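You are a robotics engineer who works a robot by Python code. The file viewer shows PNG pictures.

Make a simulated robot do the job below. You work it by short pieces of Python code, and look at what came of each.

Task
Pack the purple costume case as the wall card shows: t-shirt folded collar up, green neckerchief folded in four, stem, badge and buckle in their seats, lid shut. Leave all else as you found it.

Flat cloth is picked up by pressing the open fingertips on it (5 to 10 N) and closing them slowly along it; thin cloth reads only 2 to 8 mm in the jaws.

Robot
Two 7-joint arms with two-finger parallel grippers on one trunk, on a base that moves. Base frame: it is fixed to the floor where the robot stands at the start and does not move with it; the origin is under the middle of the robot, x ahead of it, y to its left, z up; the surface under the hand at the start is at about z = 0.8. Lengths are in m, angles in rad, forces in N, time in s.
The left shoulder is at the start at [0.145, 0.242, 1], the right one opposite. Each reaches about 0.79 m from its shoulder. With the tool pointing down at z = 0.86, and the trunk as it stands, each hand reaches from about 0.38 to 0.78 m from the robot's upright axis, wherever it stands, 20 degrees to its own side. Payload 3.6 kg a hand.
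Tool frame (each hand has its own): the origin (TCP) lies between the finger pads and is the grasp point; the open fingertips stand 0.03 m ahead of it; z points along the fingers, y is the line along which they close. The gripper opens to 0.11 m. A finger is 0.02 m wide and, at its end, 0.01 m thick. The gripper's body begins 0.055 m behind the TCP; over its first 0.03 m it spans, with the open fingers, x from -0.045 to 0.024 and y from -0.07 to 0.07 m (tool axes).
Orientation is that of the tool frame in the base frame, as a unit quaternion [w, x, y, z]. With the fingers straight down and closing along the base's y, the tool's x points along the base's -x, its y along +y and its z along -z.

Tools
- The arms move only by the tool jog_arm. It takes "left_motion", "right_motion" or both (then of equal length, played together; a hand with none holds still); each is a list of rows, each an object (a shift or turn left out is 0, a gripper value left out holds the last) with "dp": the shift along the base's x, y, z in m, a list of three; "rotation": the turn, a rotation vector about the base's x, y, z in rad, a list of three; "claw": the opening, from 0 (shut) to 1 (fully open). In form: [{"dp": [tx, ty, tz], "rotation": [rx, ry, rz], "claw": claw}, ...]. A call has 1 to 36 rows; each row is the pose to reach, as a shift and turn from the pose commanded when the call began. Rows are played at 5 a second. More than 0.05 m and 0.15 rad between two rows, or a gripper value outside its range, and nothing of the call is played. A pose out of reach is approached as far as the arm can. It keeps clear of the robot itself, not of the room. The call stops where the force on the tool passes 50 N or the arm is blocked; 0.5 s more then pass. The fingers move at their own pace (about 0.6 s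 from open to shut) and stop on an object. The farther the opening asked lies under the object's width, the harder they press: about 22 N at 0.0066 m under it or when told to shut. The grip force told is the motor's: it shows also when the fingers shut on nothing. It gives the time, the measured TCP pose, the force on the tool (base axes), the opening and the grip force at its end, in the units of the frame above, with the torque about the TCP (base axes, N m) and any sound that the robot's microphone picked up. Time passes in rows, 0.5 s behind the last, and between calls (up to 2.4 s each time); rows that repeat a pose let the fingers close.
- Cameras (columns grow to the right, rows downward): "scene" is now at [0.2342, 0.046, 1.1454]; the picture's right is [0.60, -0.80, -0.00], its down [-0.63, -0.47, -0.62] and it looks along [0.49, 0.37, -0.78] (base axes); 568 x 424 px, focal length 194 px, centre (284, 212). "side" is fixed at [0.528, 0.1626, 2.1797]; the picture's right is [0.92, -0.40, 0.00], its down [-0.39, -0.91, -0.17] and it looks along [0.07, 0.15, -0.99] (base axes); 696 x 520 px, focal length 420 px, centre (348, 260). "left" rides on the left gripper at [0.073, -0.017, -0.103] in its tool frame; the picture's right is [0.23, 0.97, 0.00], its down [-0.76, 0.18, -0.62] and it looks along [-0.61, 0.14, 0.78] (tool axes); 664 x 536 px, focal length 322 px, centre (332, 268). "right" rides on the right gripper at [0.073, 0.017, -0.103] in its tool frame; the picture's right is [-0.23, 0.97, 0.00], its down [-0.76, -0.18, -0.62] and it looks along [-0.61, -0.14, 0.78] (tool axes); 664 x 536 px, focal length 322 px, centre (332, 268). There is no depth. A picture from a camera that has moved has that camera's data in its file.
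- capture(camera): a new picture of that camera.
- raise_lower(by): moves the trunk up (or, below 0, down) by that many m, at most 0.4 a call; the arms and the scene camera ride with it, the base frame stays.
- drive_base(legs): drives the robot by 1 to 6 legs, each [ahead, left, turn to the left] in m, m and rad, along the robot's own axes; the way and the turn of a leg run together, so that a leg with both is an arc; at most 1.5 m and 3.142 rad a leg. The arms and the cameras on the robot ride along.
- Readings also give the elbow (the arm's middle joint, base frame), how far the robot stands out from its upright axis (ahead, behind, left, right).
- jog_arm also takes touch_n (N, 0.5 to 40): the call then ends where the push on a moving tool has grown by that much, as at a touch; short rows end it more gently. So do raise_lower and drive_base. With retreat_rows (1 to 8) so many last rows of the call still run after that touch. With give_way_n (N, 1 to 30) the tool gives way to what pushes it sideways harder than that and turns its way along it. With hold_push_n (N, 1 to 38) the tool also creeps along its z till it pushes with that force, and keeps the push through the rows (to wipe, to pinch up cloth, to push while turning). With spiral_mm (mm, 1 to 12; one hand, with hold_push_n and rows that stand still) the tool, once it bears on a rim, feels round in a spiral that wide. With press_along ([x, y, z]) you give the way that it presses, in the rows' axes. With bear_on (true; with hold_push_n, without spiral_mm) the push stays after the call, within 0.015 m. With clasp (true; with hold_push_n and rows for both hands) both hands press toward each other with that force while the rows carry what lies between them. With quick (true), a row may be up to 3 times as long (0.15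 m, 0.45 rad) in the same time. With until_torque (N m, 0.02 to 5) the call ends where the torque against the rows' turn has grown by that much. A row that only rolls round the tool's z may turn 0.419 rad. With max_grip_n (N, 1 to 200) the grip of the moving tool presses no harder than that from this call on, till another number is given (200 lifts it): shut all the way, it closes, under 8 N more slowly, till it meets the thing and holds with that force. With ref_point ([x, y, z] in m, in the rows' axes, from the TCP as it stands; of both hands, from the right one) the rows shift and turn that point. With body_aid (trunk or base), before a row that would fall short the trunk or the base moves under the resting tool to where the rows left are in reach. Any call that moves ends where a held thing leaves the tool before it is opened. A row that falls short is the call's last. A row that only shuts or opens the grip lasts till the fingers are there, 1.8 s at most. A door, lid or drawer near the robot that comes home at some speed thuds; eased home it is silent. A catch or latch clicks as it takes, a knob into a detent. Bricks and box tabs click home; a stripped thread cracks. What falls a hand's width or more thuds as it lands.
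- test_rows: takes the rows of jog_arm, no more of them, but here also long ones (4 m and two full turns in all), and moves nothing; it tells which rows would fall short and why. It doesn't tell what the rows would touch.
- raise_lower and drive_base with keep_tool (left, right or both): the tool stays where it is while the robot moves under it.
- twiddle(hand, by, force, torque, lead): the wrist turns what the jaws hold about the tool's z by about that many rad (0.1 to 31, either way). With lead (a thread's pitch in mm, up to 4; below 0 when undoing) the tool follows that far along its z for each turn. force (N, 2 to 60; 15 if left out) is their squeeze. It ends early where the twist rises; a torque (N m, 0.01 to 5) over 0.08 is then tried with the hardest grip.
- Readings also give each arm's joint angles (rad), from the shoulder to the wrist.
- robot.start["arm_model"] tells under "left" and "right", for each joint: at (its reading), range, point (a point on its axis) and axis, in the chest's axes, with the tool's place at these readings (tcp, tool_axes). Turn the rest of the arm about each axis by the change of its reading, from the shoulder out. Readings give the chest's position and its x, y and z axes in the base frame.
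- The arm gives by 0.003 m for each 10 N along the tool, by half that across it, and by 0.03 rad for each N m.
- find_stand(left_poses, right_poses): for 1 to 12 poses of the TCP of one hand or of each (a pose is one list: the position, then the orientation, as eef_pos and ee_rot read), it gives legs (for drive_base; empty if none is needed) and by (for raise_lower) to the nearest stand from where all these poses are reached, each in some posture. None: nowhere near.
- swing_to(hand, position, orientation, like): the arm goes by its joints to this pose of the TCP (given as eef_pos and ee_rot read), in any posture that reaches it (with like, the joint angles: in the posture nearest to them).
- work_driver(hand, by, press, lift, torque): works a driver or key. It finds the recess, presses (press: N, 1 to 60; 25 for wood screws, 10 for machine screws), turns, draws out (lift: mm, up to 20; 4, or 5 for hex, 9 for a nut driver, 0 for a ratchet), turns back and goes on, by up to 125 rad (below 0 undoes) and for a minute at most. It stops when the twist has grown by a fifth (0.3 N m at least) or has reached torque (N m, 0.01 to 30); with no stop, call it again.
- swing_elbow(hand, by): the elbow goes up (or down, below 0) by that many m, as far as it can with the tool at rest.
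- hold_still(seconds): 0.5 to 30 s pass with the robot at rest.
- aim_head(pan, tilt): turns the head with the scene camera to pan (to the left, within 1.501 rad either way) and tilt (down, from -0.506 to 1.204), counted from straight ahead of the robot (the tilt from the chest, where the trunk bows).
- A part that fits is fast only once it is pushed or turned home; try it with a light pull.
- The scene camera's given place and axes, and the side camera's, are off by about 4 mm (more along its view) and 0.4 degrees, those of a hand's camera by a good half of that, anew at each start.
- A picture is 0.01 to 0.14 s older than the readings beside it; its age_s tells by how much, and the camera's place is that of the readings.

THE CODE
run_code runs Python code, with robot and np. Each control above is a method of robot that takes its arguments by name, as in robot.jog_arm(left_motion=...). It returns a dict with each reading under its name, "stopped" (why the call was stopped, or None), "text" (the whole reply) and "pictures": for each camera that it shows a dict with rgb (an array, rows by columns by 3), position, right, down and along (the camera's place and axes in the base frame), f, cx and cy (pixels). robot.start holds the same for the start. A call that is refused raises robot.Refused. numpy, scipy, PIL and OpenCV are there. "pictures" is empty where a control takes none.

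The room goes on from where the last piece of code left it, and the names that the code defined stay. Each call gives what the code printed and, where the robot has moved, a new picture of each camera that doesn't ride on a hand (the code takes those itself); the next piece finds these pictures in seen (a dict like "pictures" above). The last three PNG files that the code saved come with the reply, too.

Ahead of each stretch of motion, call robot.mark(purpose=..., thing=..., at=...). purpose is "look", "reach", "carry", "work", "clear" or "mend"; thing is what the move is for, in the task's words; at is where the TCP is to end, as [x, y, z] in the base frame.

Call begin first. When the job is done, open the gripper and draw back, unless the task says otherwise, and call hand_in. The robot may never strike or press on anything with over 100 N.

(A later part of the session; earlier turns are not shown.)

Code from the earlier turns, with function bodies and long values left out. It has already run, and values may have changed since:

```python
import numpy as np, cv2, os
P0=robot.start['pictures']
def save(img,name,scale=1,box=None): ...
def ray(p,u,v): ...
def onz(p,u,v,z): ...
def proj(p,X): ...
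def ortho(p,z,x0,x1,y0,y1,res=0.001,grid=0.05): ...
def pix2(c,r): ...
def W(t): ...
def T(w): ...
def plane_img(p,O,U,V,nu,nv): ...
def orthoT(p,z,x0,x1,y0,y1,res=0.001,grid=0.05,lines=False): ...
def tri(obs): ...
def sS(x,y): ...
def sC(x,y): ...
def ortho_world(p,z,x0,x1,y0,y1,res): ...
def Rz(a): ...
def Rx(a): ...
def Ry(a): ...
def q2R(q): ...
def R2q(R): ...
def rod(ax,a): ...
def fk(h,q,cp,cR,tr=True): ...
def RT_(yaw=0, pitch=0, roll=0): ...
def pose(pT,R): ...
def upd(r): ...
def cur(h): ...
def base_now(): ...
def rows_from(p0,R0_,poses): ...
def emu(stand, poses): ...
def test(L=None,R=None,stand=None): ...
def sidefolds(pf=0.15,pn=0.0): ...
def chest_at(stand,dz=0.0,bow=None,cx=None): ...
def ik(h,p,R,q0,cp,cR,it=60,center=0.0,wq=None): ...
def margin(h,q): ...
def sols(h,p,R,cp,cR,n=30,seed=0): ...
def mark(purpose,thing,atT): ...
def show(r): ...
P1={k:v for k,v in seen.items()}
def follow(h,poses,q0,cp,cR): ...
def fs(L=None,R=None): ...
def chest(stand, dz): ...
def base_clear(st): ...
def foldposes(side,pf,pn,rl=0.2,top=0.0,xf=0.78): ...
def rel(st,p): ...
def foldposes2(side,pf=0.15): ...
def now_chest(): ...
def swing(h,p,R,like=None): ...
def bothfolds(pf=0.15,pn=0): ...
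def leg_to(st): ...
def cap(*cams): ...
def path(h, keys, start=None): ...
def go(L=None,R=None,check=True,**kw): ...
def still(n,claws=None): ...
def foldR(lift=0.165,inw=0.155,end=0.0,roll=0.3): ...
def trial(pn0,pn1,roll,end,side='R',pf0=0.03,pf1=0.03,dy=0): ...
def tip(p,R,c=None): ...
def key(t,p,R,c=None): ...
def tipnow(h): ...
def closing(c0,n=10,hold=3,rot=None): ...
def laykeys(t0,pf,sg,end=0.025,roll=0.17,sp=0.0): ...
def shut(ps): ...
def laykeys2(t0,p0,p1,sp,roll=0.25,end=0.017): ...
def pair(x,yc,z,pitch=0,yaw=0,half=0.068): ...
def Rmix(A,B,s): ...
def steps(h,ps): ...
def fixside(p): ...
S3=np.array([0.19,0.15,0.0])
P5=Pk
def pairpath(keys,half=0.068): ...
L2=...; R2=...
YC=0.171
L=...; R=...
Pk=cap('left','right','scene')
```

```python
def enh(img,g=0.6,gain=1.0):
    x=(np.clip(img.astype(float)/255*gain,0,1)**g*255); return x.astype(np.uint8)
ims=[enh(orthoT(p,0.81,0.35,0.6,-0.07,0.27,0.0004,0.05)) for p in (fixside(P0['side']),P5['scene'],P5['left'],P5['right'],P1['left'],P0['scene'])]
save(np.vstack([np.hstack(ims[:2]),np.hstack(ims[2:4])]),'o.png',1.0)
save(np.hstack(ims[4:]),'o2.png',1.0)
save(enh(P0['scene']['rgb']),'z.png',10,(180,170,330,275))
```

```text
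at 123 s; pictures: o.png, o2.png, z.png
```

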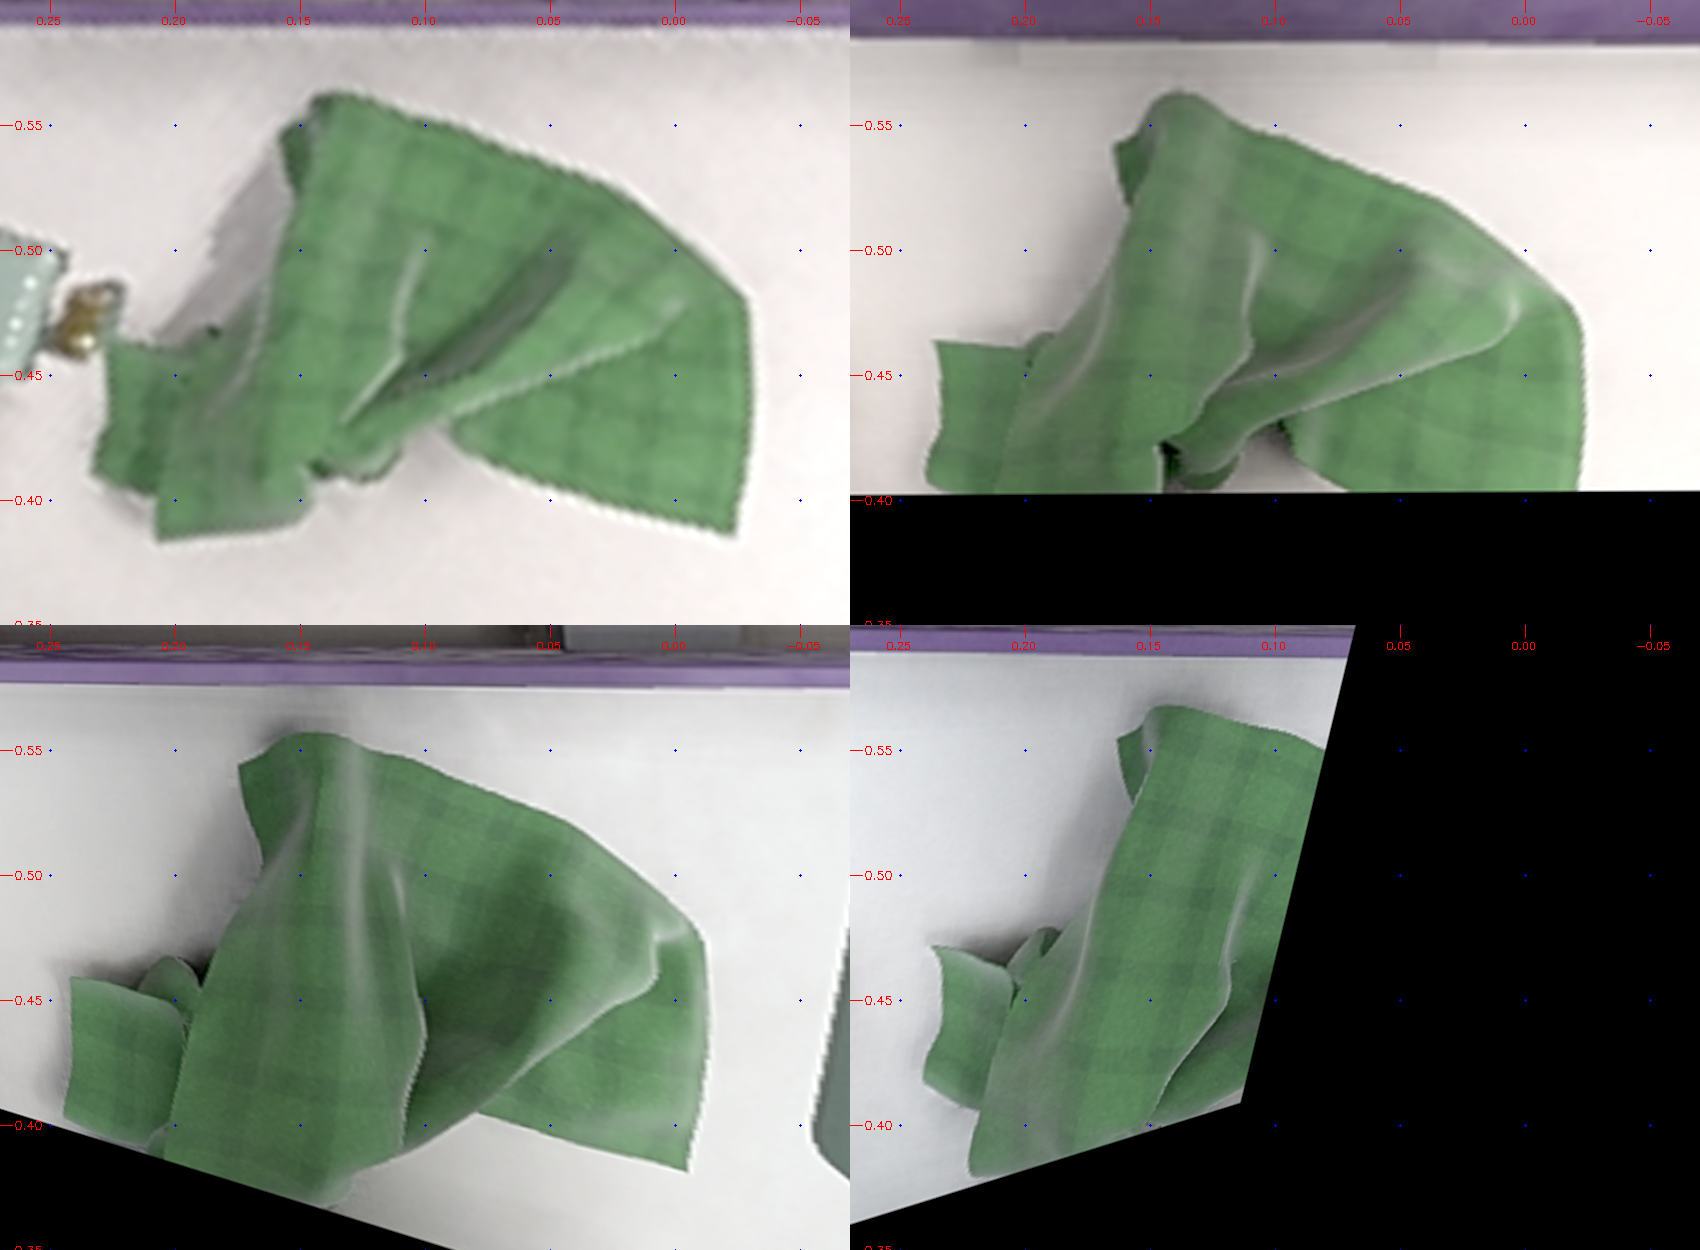

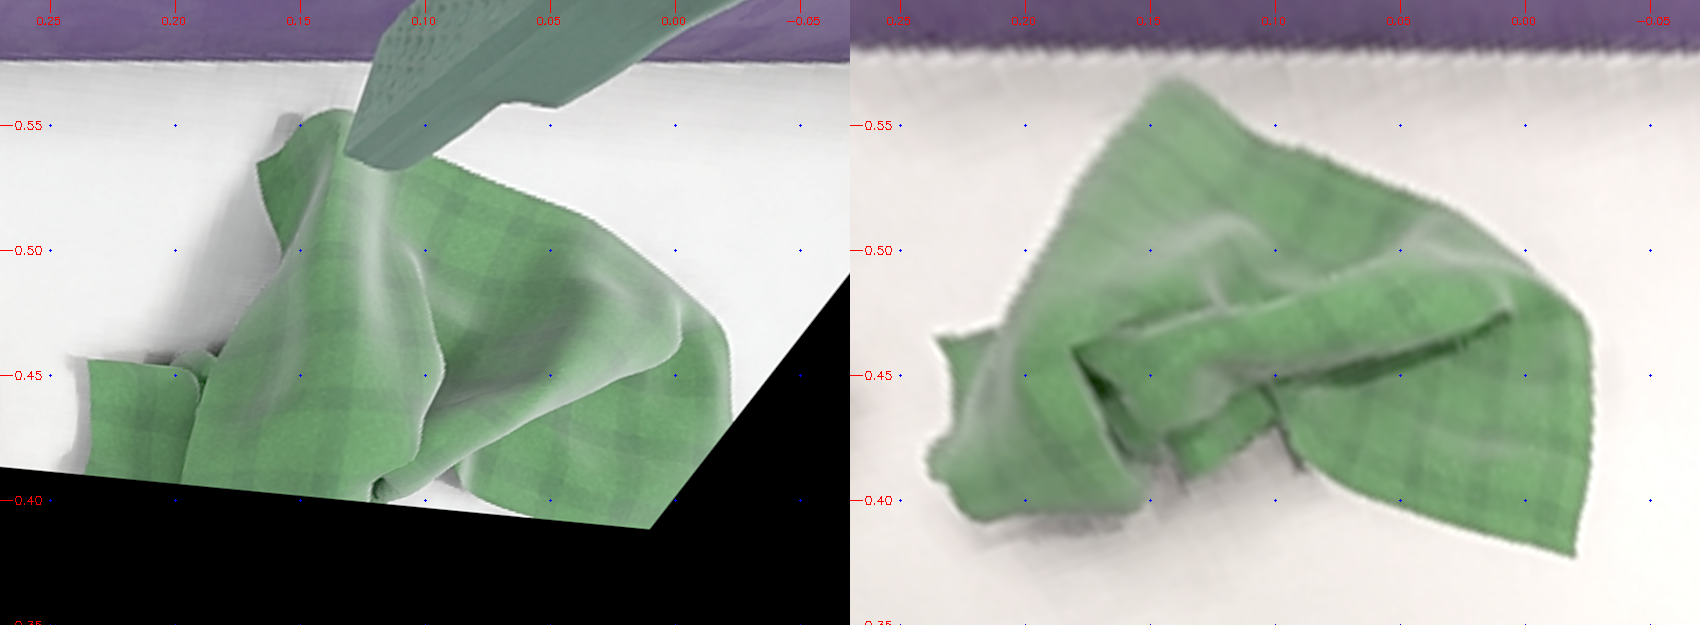

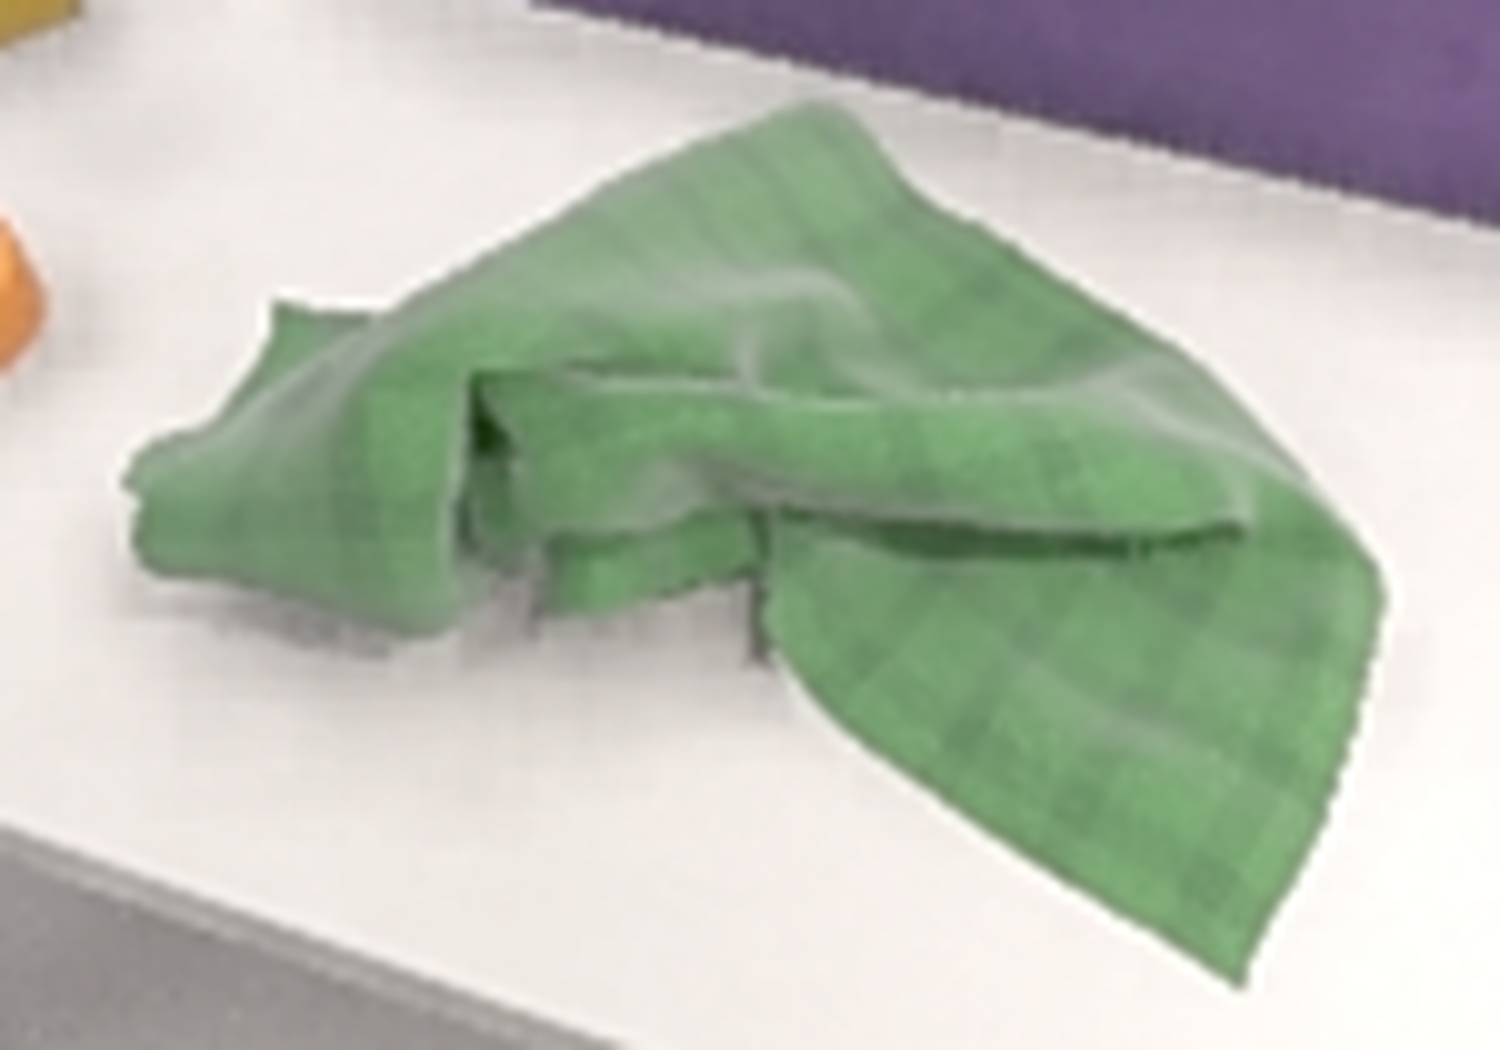

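```python
S4=np.array([0.03,0.08,0.0])
eL,eR=emu(S4,[tip([0.52,0.15,0.92],RT_(-0.15,0.12)),tip([0.41,-0.01,0.92],RT_(np.pi/2,0))])
kl=[];kr=[]
for t,x,z,pt,c in [(3,0.649,0.831,0.2,0),(6,0.646,0.835,0.17,0.24),(9,0.634,0.866,0.12,0.28),(13,0.636,0.915,0.1,0.3)]:
    l,r_=pair(x,YC,z,pt,0,0.068); kl.append((t,l[0],l[1],c)); kr.append((t,r_[0],r_[1],c))
kl.append((28,eL[0],eL[1],0.5)); kr.append((28,eR[0],eR[1],0.32))
L=path('left',kl);R=path('right',kr)
L[:3]=shut(L[:3]);R[:3]=shut(R[:3])
print(steps('left',L),steps('right',R),eL[0],eR[0])
mark('clear','t-shirt',R[12][0])
r=go(L,R)
if r:
    P6=cap('left','right','scene','side')
    save(np.hstack([P6['left']['rgb'],P6['right']['rgb']]),'lr.png',1.4)
    mark('reach','neckerchief',[0.41,-0.01,0.95])
    show(robot.drive_base(legs=[leg_to(S4)])); print(base_now())
    P7=cap('left','right','scene','side')
    save(np.hstack([orthoT(fixside(P7['side']),0.82,0.56,0.92,0.0,0.33,0.0005),orthoT(P7['scene'],0.82,0.56,0.92,0.0,0.33,0.0005)]),'o.png',1.2)
```

```text
(np.float64(0.01593143126326883), np.float64(0.13389666408456083)) (np.float64(0.015935090366684328), np.float64(0.019541910331424744)) [0.681 0.227 0.95 ] [0.575 0.067 0.95 ]
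t 128.9 stopped None
left [0.682 0.228 0.95 ] F [-0.7  0.   0.1] w 0.0554 g 0.0 q [ 1.96  0.44 -1.73  1.84  2.11 -1.71  1.76] elb [0.574 0.503 1.17 ]
right [0.575 0.067 0.951] F [ 0.5 -0.2  0.2] w 0.0358 g 0.1 q [ 1.72  0.53 -1.45  2.18  2.28 -2.06  0.78] elb [ 0.569 -0.222  1.111]
["left joints allow a turn about the tool's z of: [5.411, -1.92]", "right joints allow a turn about the tool's z of: [3.316, -4.363]"]
t 131.0 stopped None
left [0.519 0.148 0.949] F [-0.5  0.1 -0.1] w 0.0554 g 0.0 q [ 1.96  0.44 -1.73  1.84  2.11 -1.71  1.76] elb [0.412 0.424 1.17 ]
right [ 0.412 -0.012  0.95 ] F [ 0.5 -0.2  0.2] w 0.0358 g 0.0 q [ 1.72  0.53 -1.45  2.18  2.28 -2.06  0.78] elb [ 0.406 -0.3    1.11 ]
(np.float64(0.027244948360382274), np.float64(0.07461476253959469), np.float64(0.0018594176330433698))
at 131 s; pictures: scene, side, lr.png, o.png
```

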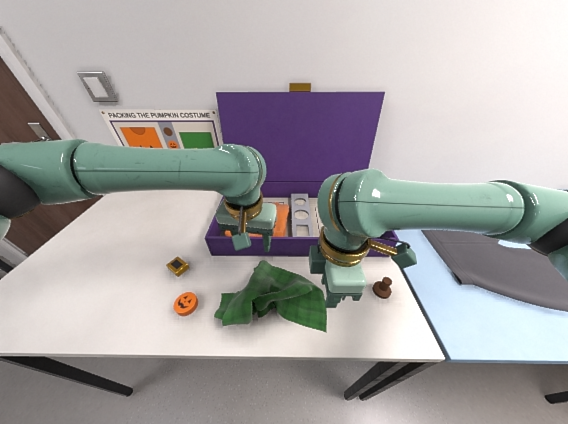

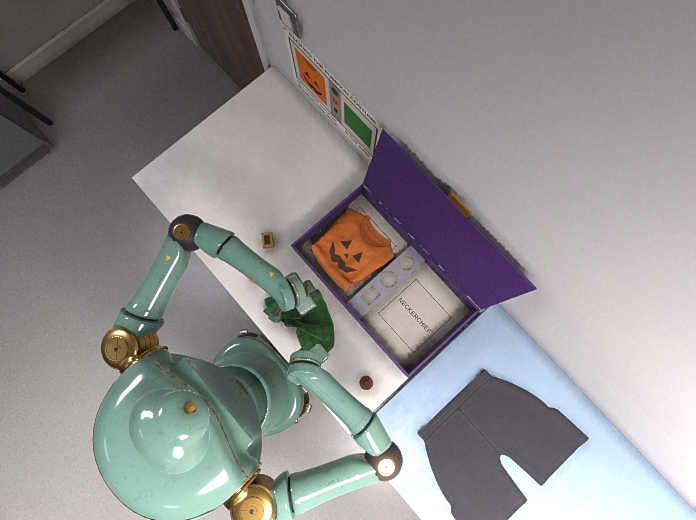

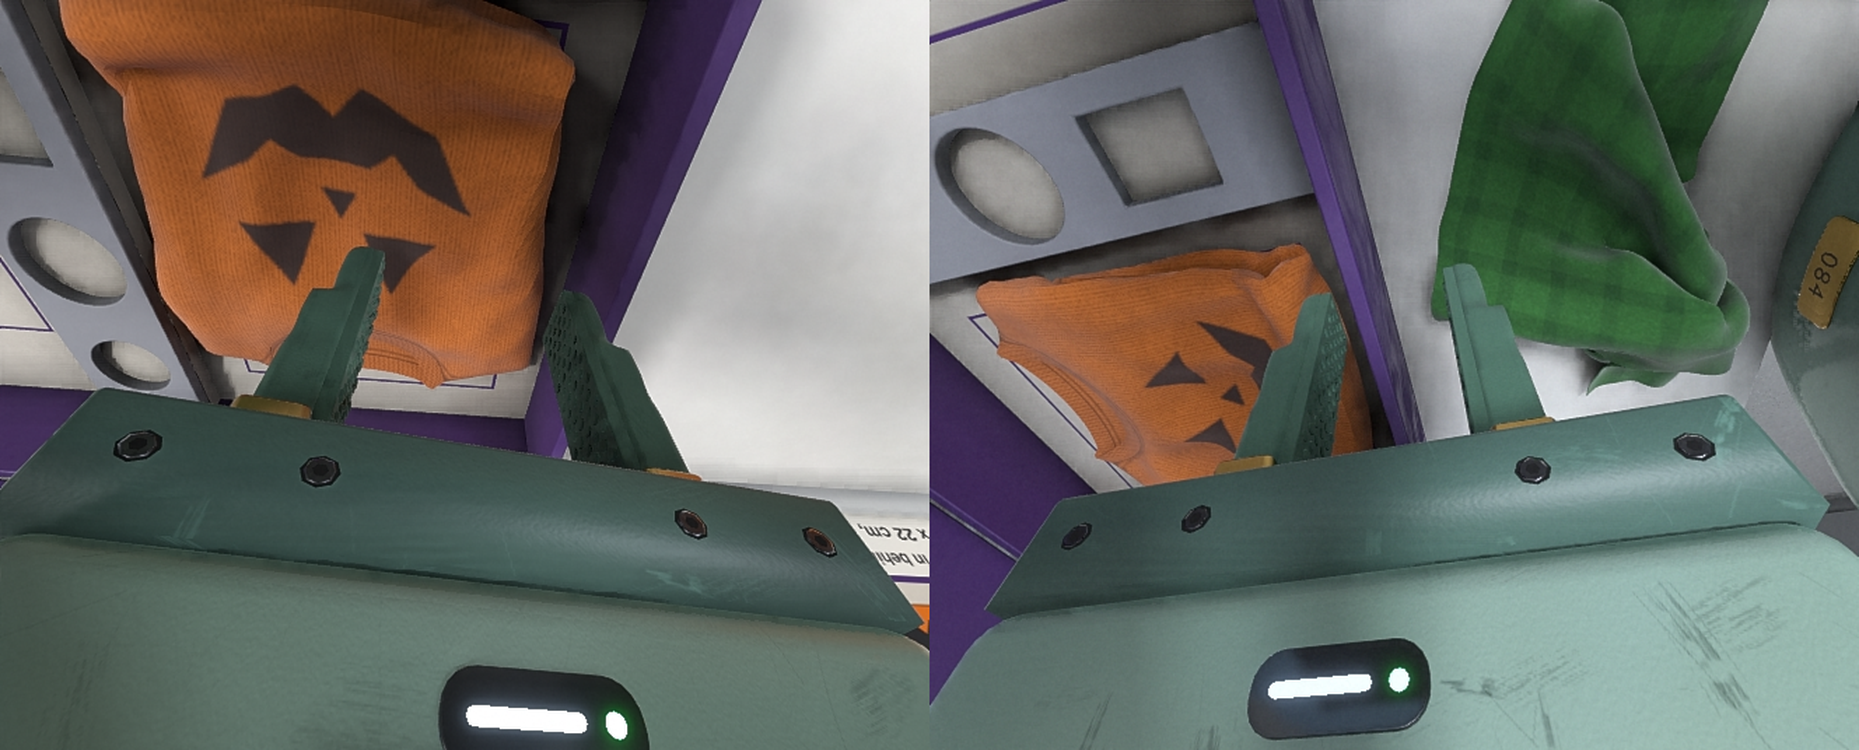

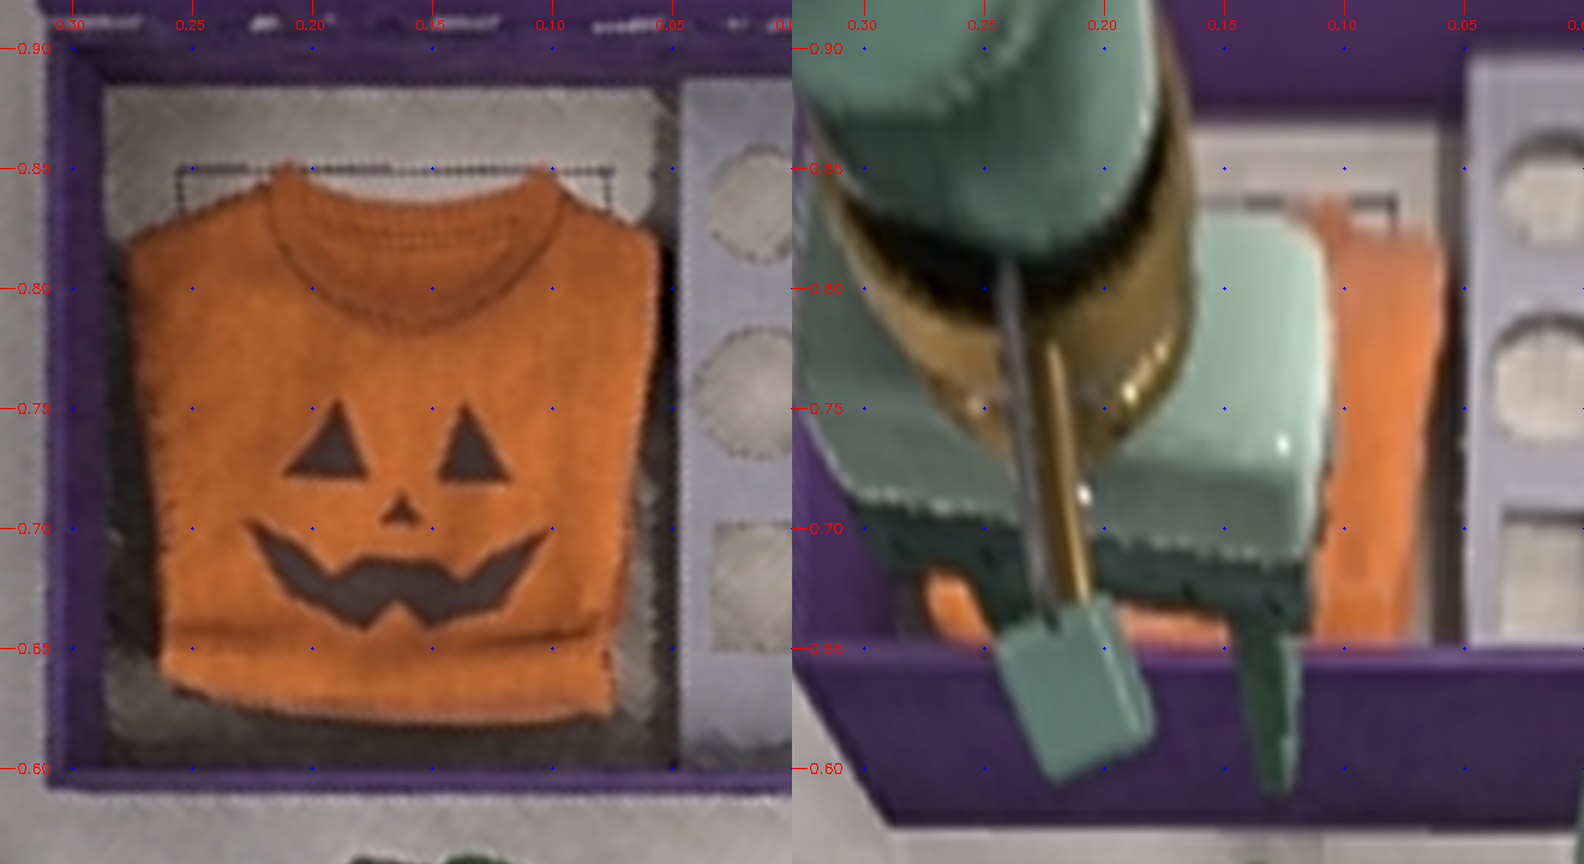

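```python
save(enh(P6['left']['rgb'],0.8),'z1.png',3,(20,0,470,330))
save(enh(P6['right']['rgb'],0.8),'z2.png',4,(0,130,360,370))
save(enh(P7['left']['rgb'],0.8),'z3.png',2)
```

```text
at 131 s; pictures: z1.png, z2.png, z3.png
```

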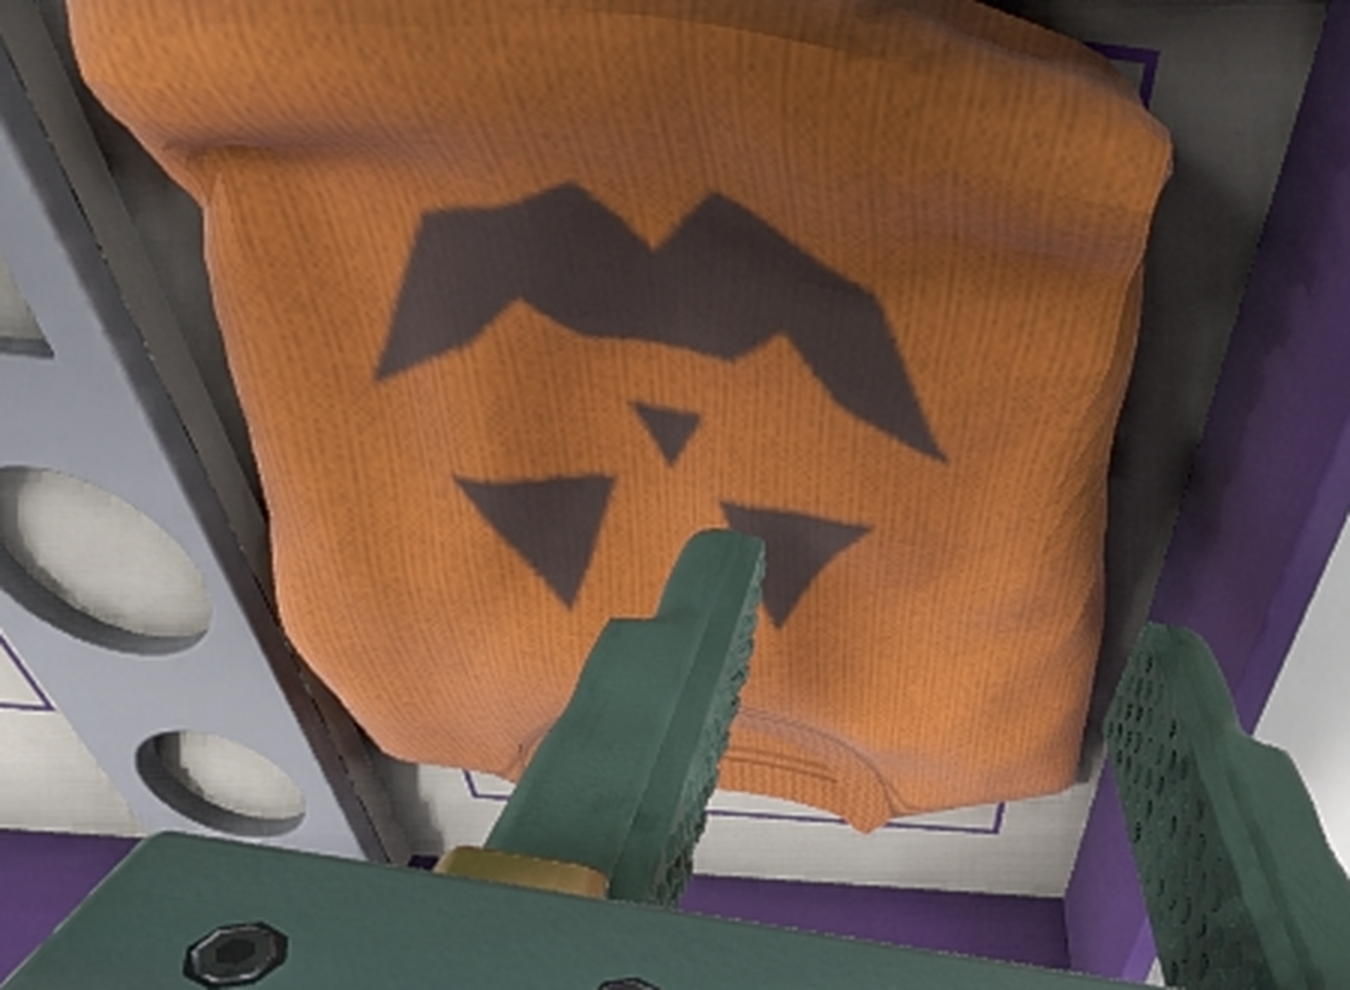

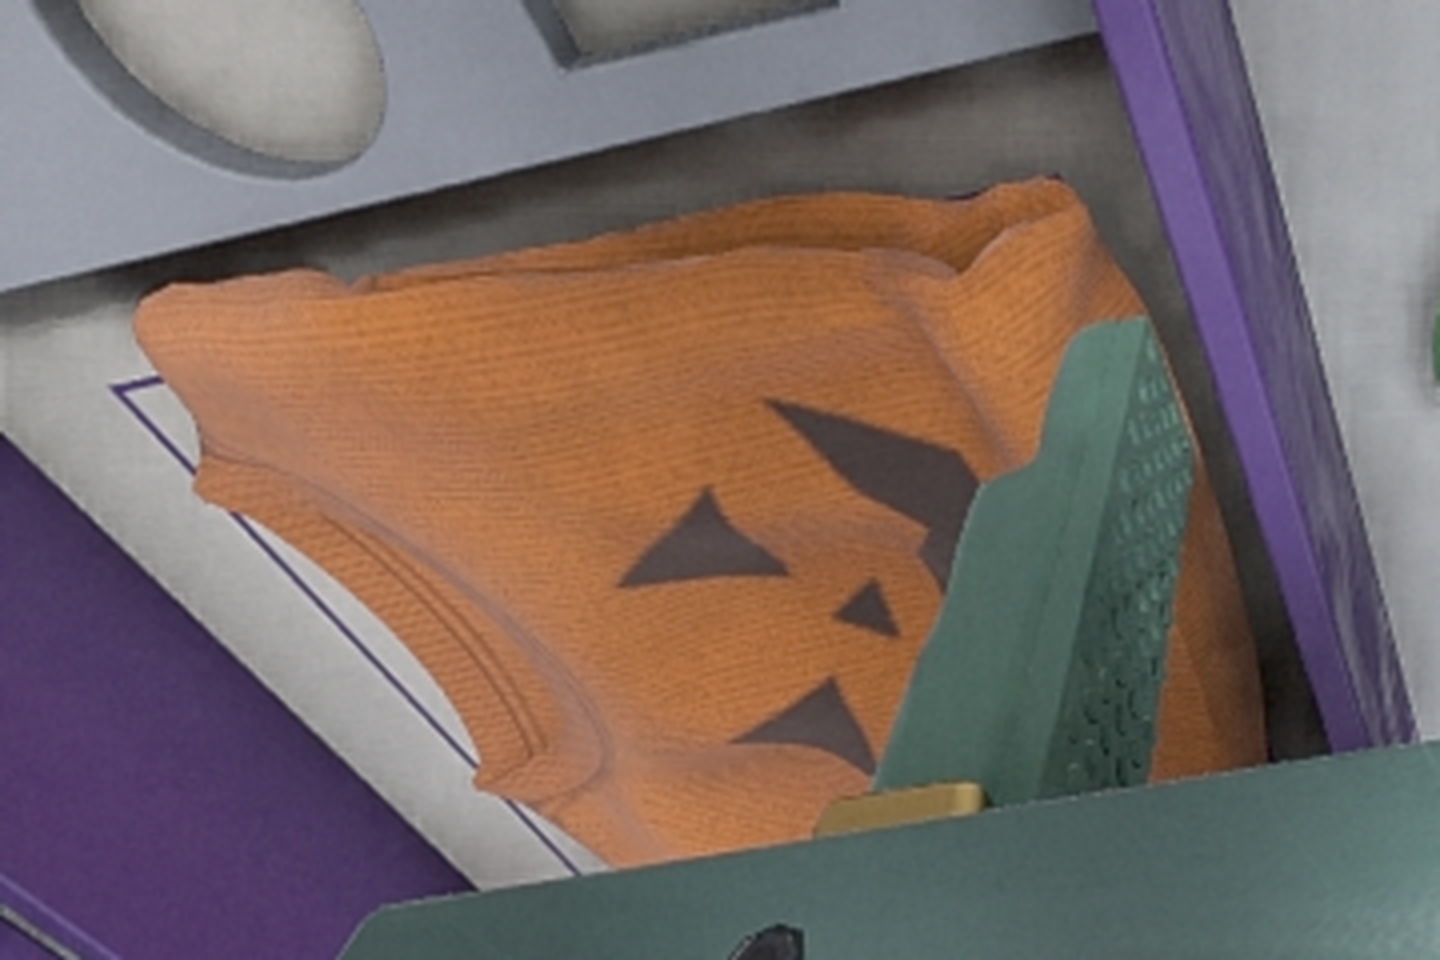

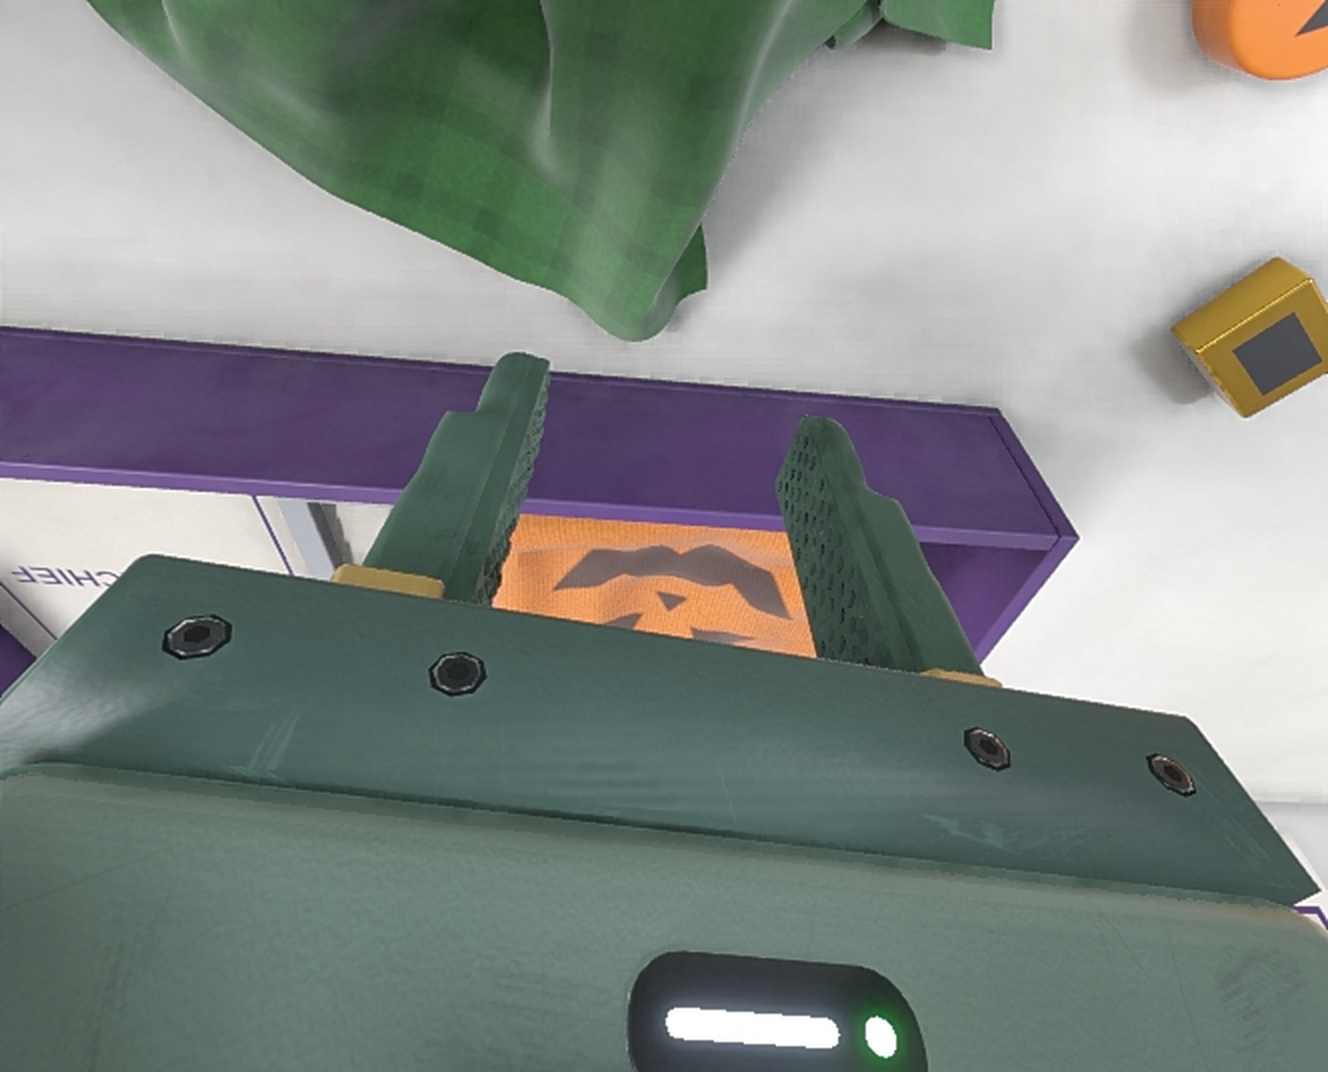

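```python
def a_(x,y): return (P6['left'],20+x/3-0.33,y/3-0.33)
def b_(x,y): return (P6['right'],x/4-0.37,130+y/4-0.37)
ps=fixside(P7['side'])
def c_(X,Y): u=proj(ps,W([X,Y,0.82])); return (ps,u[0],u[1])
for n,o in {'eyeR apex':[a_(571,609),b_(617,587)],'eyeR outer':[a_(453,476),b_(708,486)],'nose':[a_(671,466),b_(833,617)],'mouthR':[a_(376,381),b_(763,400)],'eyeL apex':[a_(778,629),b_(730,742)],
 'shoulderR':[a_(385,752),b_(140,305)],'collarL':[a_(870,832),b_(474,785)],'foldR':[a_(85,80),b_(1075,205)],'shoulderL':[a_(1076,785),c_(0.819,0.276)],'shoulderR2':[a_(385,752),c_(0.823,0.057)],'outline BR':[a_(473,795),b_(113,387)],'foldL':[a_(1170,150),c_(0.64,0.263)]}.items():
    X,e=tri(o);print(n,T(X).round(4),e)
```

```text
eyeR apex [0.747 0.136 0.835] [array([-0.8,  5. ]), array([ 4.6, -1.9])]
eyeR outer [0.712 0.116 0.836] [array([-0.7,  6.3]), array([ 5.4, -1.8])]
nose [0.712 0.163 0.825] [array([-1. ,  6.5]), array([ 5. , -1.7])]
mouthR [0.694 0.102 0.831] [array([-0.5,  7.2]), array([ 5.8, -1.6])]
eyeL apex [0.75  0.189 0.833] [array([-0.9,  4.9]), array([ 4.1, -1.9])]
shoulderR [0.818 0.06  0.816] [array([-0.3,  1.7]), array([ 2.4, -0.8])]
collarL [0.86  0.215 0.801] [array([-0.5,  3.1]), array([ 3.2, -1.8])]
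foldR [0.63  0.076 0.837] [array([ -4.2, -18.6]), array([-10.5,   2.6])]
shoulderL [0.822 0.283 0.803] [array([-2.8, -0.5]), array([-0.6, -0.6])]
shoulderR2 [0.824 0.057 0.809] [array([1.5, 1.2]), array([-0. ,  0.5])]
outline BR [0.846 0.077 0.808] [array([-0.6,  3. ]), array([ 4.3, -1.6])]
foldL [0.643 0.275 0.773] [array([-3.2, -0.5]), array([-0.4, -0.5])]
at 131 s; pictures: none, as the robot has not moved
```

```python
for pt in (0.4,0.45,0.5,0.55,0.6):
    L=path('left',[key(8,[0.69,0.162,0.915],RT_(-0.04,pt*0.8),1.0),key(15,[0.787,0.167,0.838],RT_(0,pt))])
    t=test(L+[tip([0.787,0.167,0.808],RT_(0,pt))])['text']; print(pt,t)
    if 'every row' in t: break
PT=pt
mark('mend','t-shirt',L[-1][0]); r=go(L)
Pk=cap('left'); save(enh(Pk['left']['rgb'],0.8),'l.png',2)
```

```text
0.4 left hand would fall short: row 16 (row 16: the arm is stretched; short by 0.02 m and 0.0 rad; the last pose is in reach with the trunk moved by -0.1 m; with body_aid the robot looks for a place from which the rows are in reach)
0.45 every row is in reach
t 134.3 stopped None
left [0.774 0.167 0.865] F [-0.4 -0.1  0.2] w 0.11 g 0.1 q [ 1.63 -0.   -1.59  0.53  1.6  -1.25  0.96] elb [0.431 0.287 1.077]
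right [ 0.412 -0.012  0.95 ] F [ 0.2 -0.3  0.3] w 0.0358 g 0.1 q [ 1.72  0.53 -1.45  2.18  2.28 -2.06  0.78] elb [ 0.406 -0.3    1.11 ]
["left joints allow a turn about the tool's z of: [3.84, -1.92]"]
at 134 s; pictures: scene, side, l.png
```

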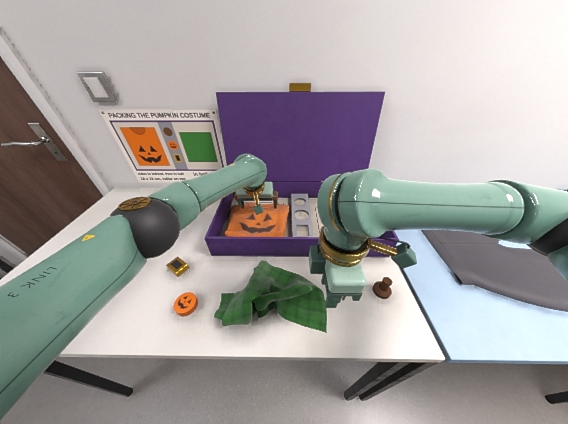

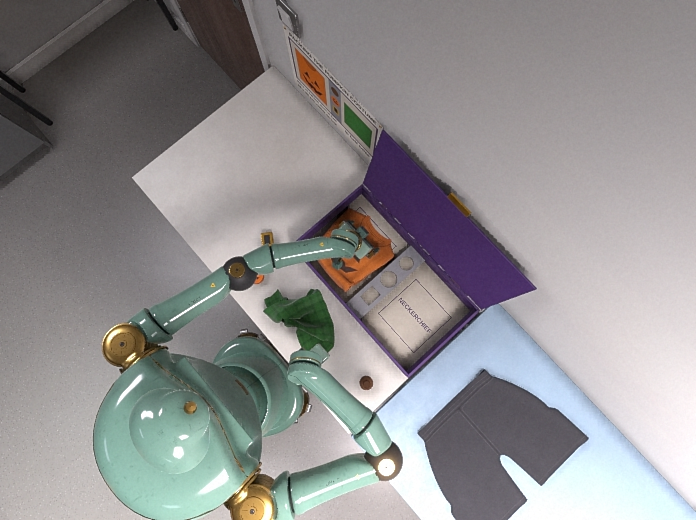

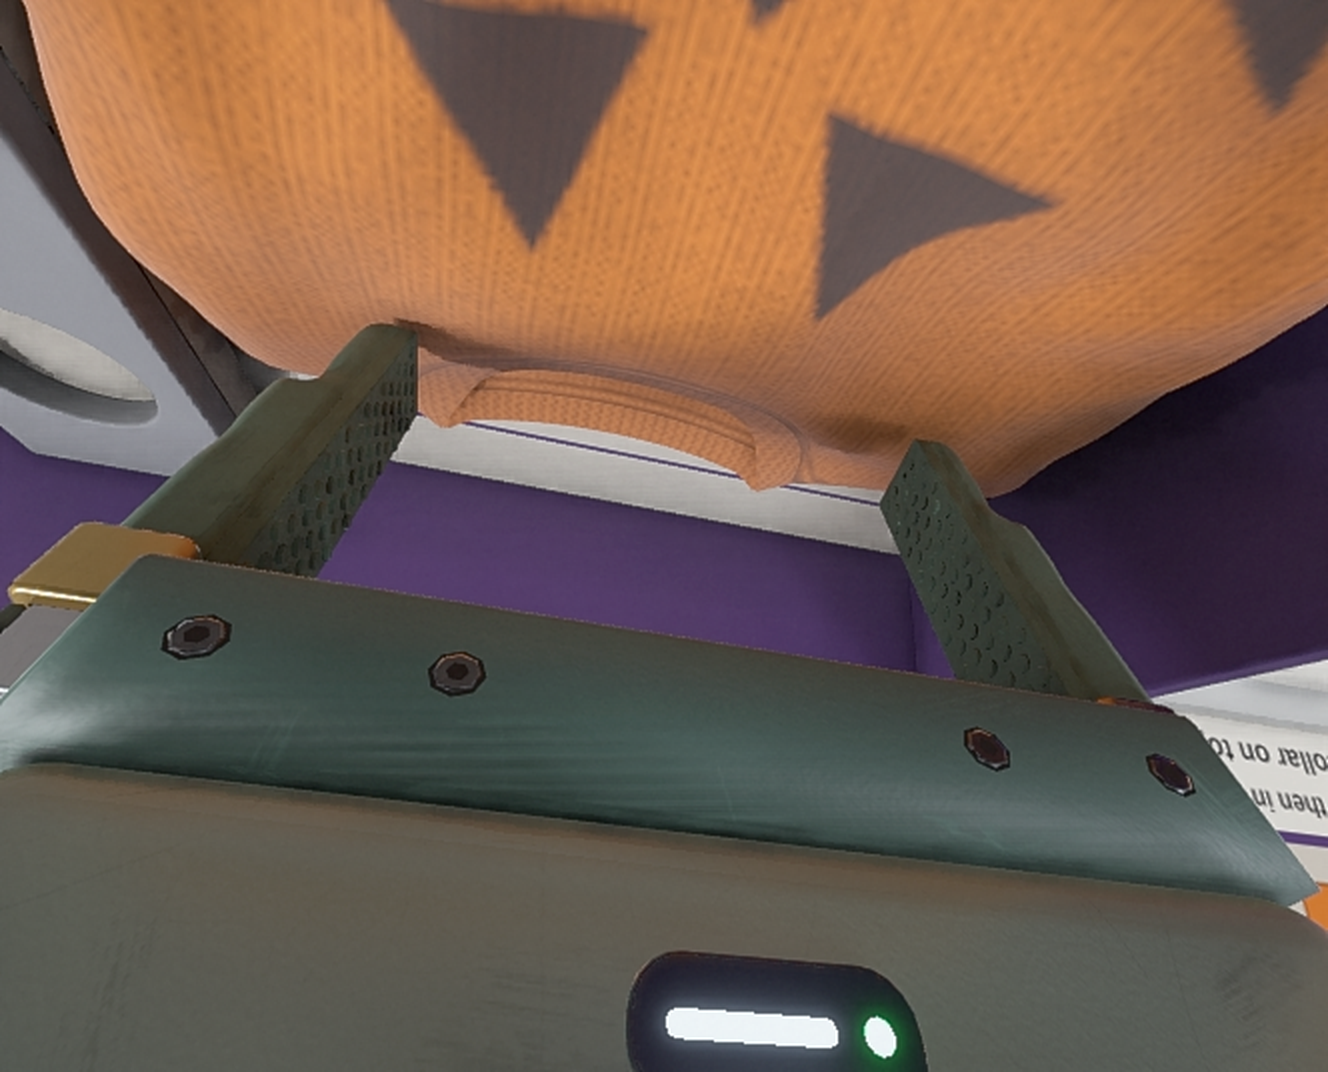

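```python
mark('mend','t-shirt',cur('left')[0]-[0,0,0.02])
r=show(robot.jog_arm(left_motion=still(10),hold_push_n=4,press_along=[0,0,-1])); print(tipnow('left'),T(r['left_torque']))
if r['stopped'] is None and r['left_contact_force'][2]>2:
    r=show(robot.jog_arm(left_motion=[{'claw':c} for c in (0.94,0.88,0.82,0.76,0.70)],hold_push_n=4,press_along=[0,0,-1])); print(tipnow('left'))
Pk=cap('left','side'); save(enh(Pk['left']['rgb'],0.8),'l.png',2)
save(orthoT(fixside(Pk['side']),0.82,0.56,0.92,0.0,0.33,0.0005),'o.png',1.2)
```

```text
t 136.7 stopped None
left [0.773 0.167 0.85 ] F [-0.4  0.   1.7] w 0.11 g 0.0 q [ 1.61 -0.02 -1.59  0.49  1.58 -1.21  0.94] elb [0.429 0.281 1.069]
right [ 0.412 -0.012  0.95 ] F [0.2 0.  0.2] w 0.0358 g 0.1 q [ 1.72  0.53 -1.45  2.18  2.28 -2.06  0.78] elb [ 0.406 -0.3    1.11 ]
[0.787 0.167 0.823] [-0.022 -0.066  0.   ]
at 137 s; pictures: scene, side, l.png, o.png
```

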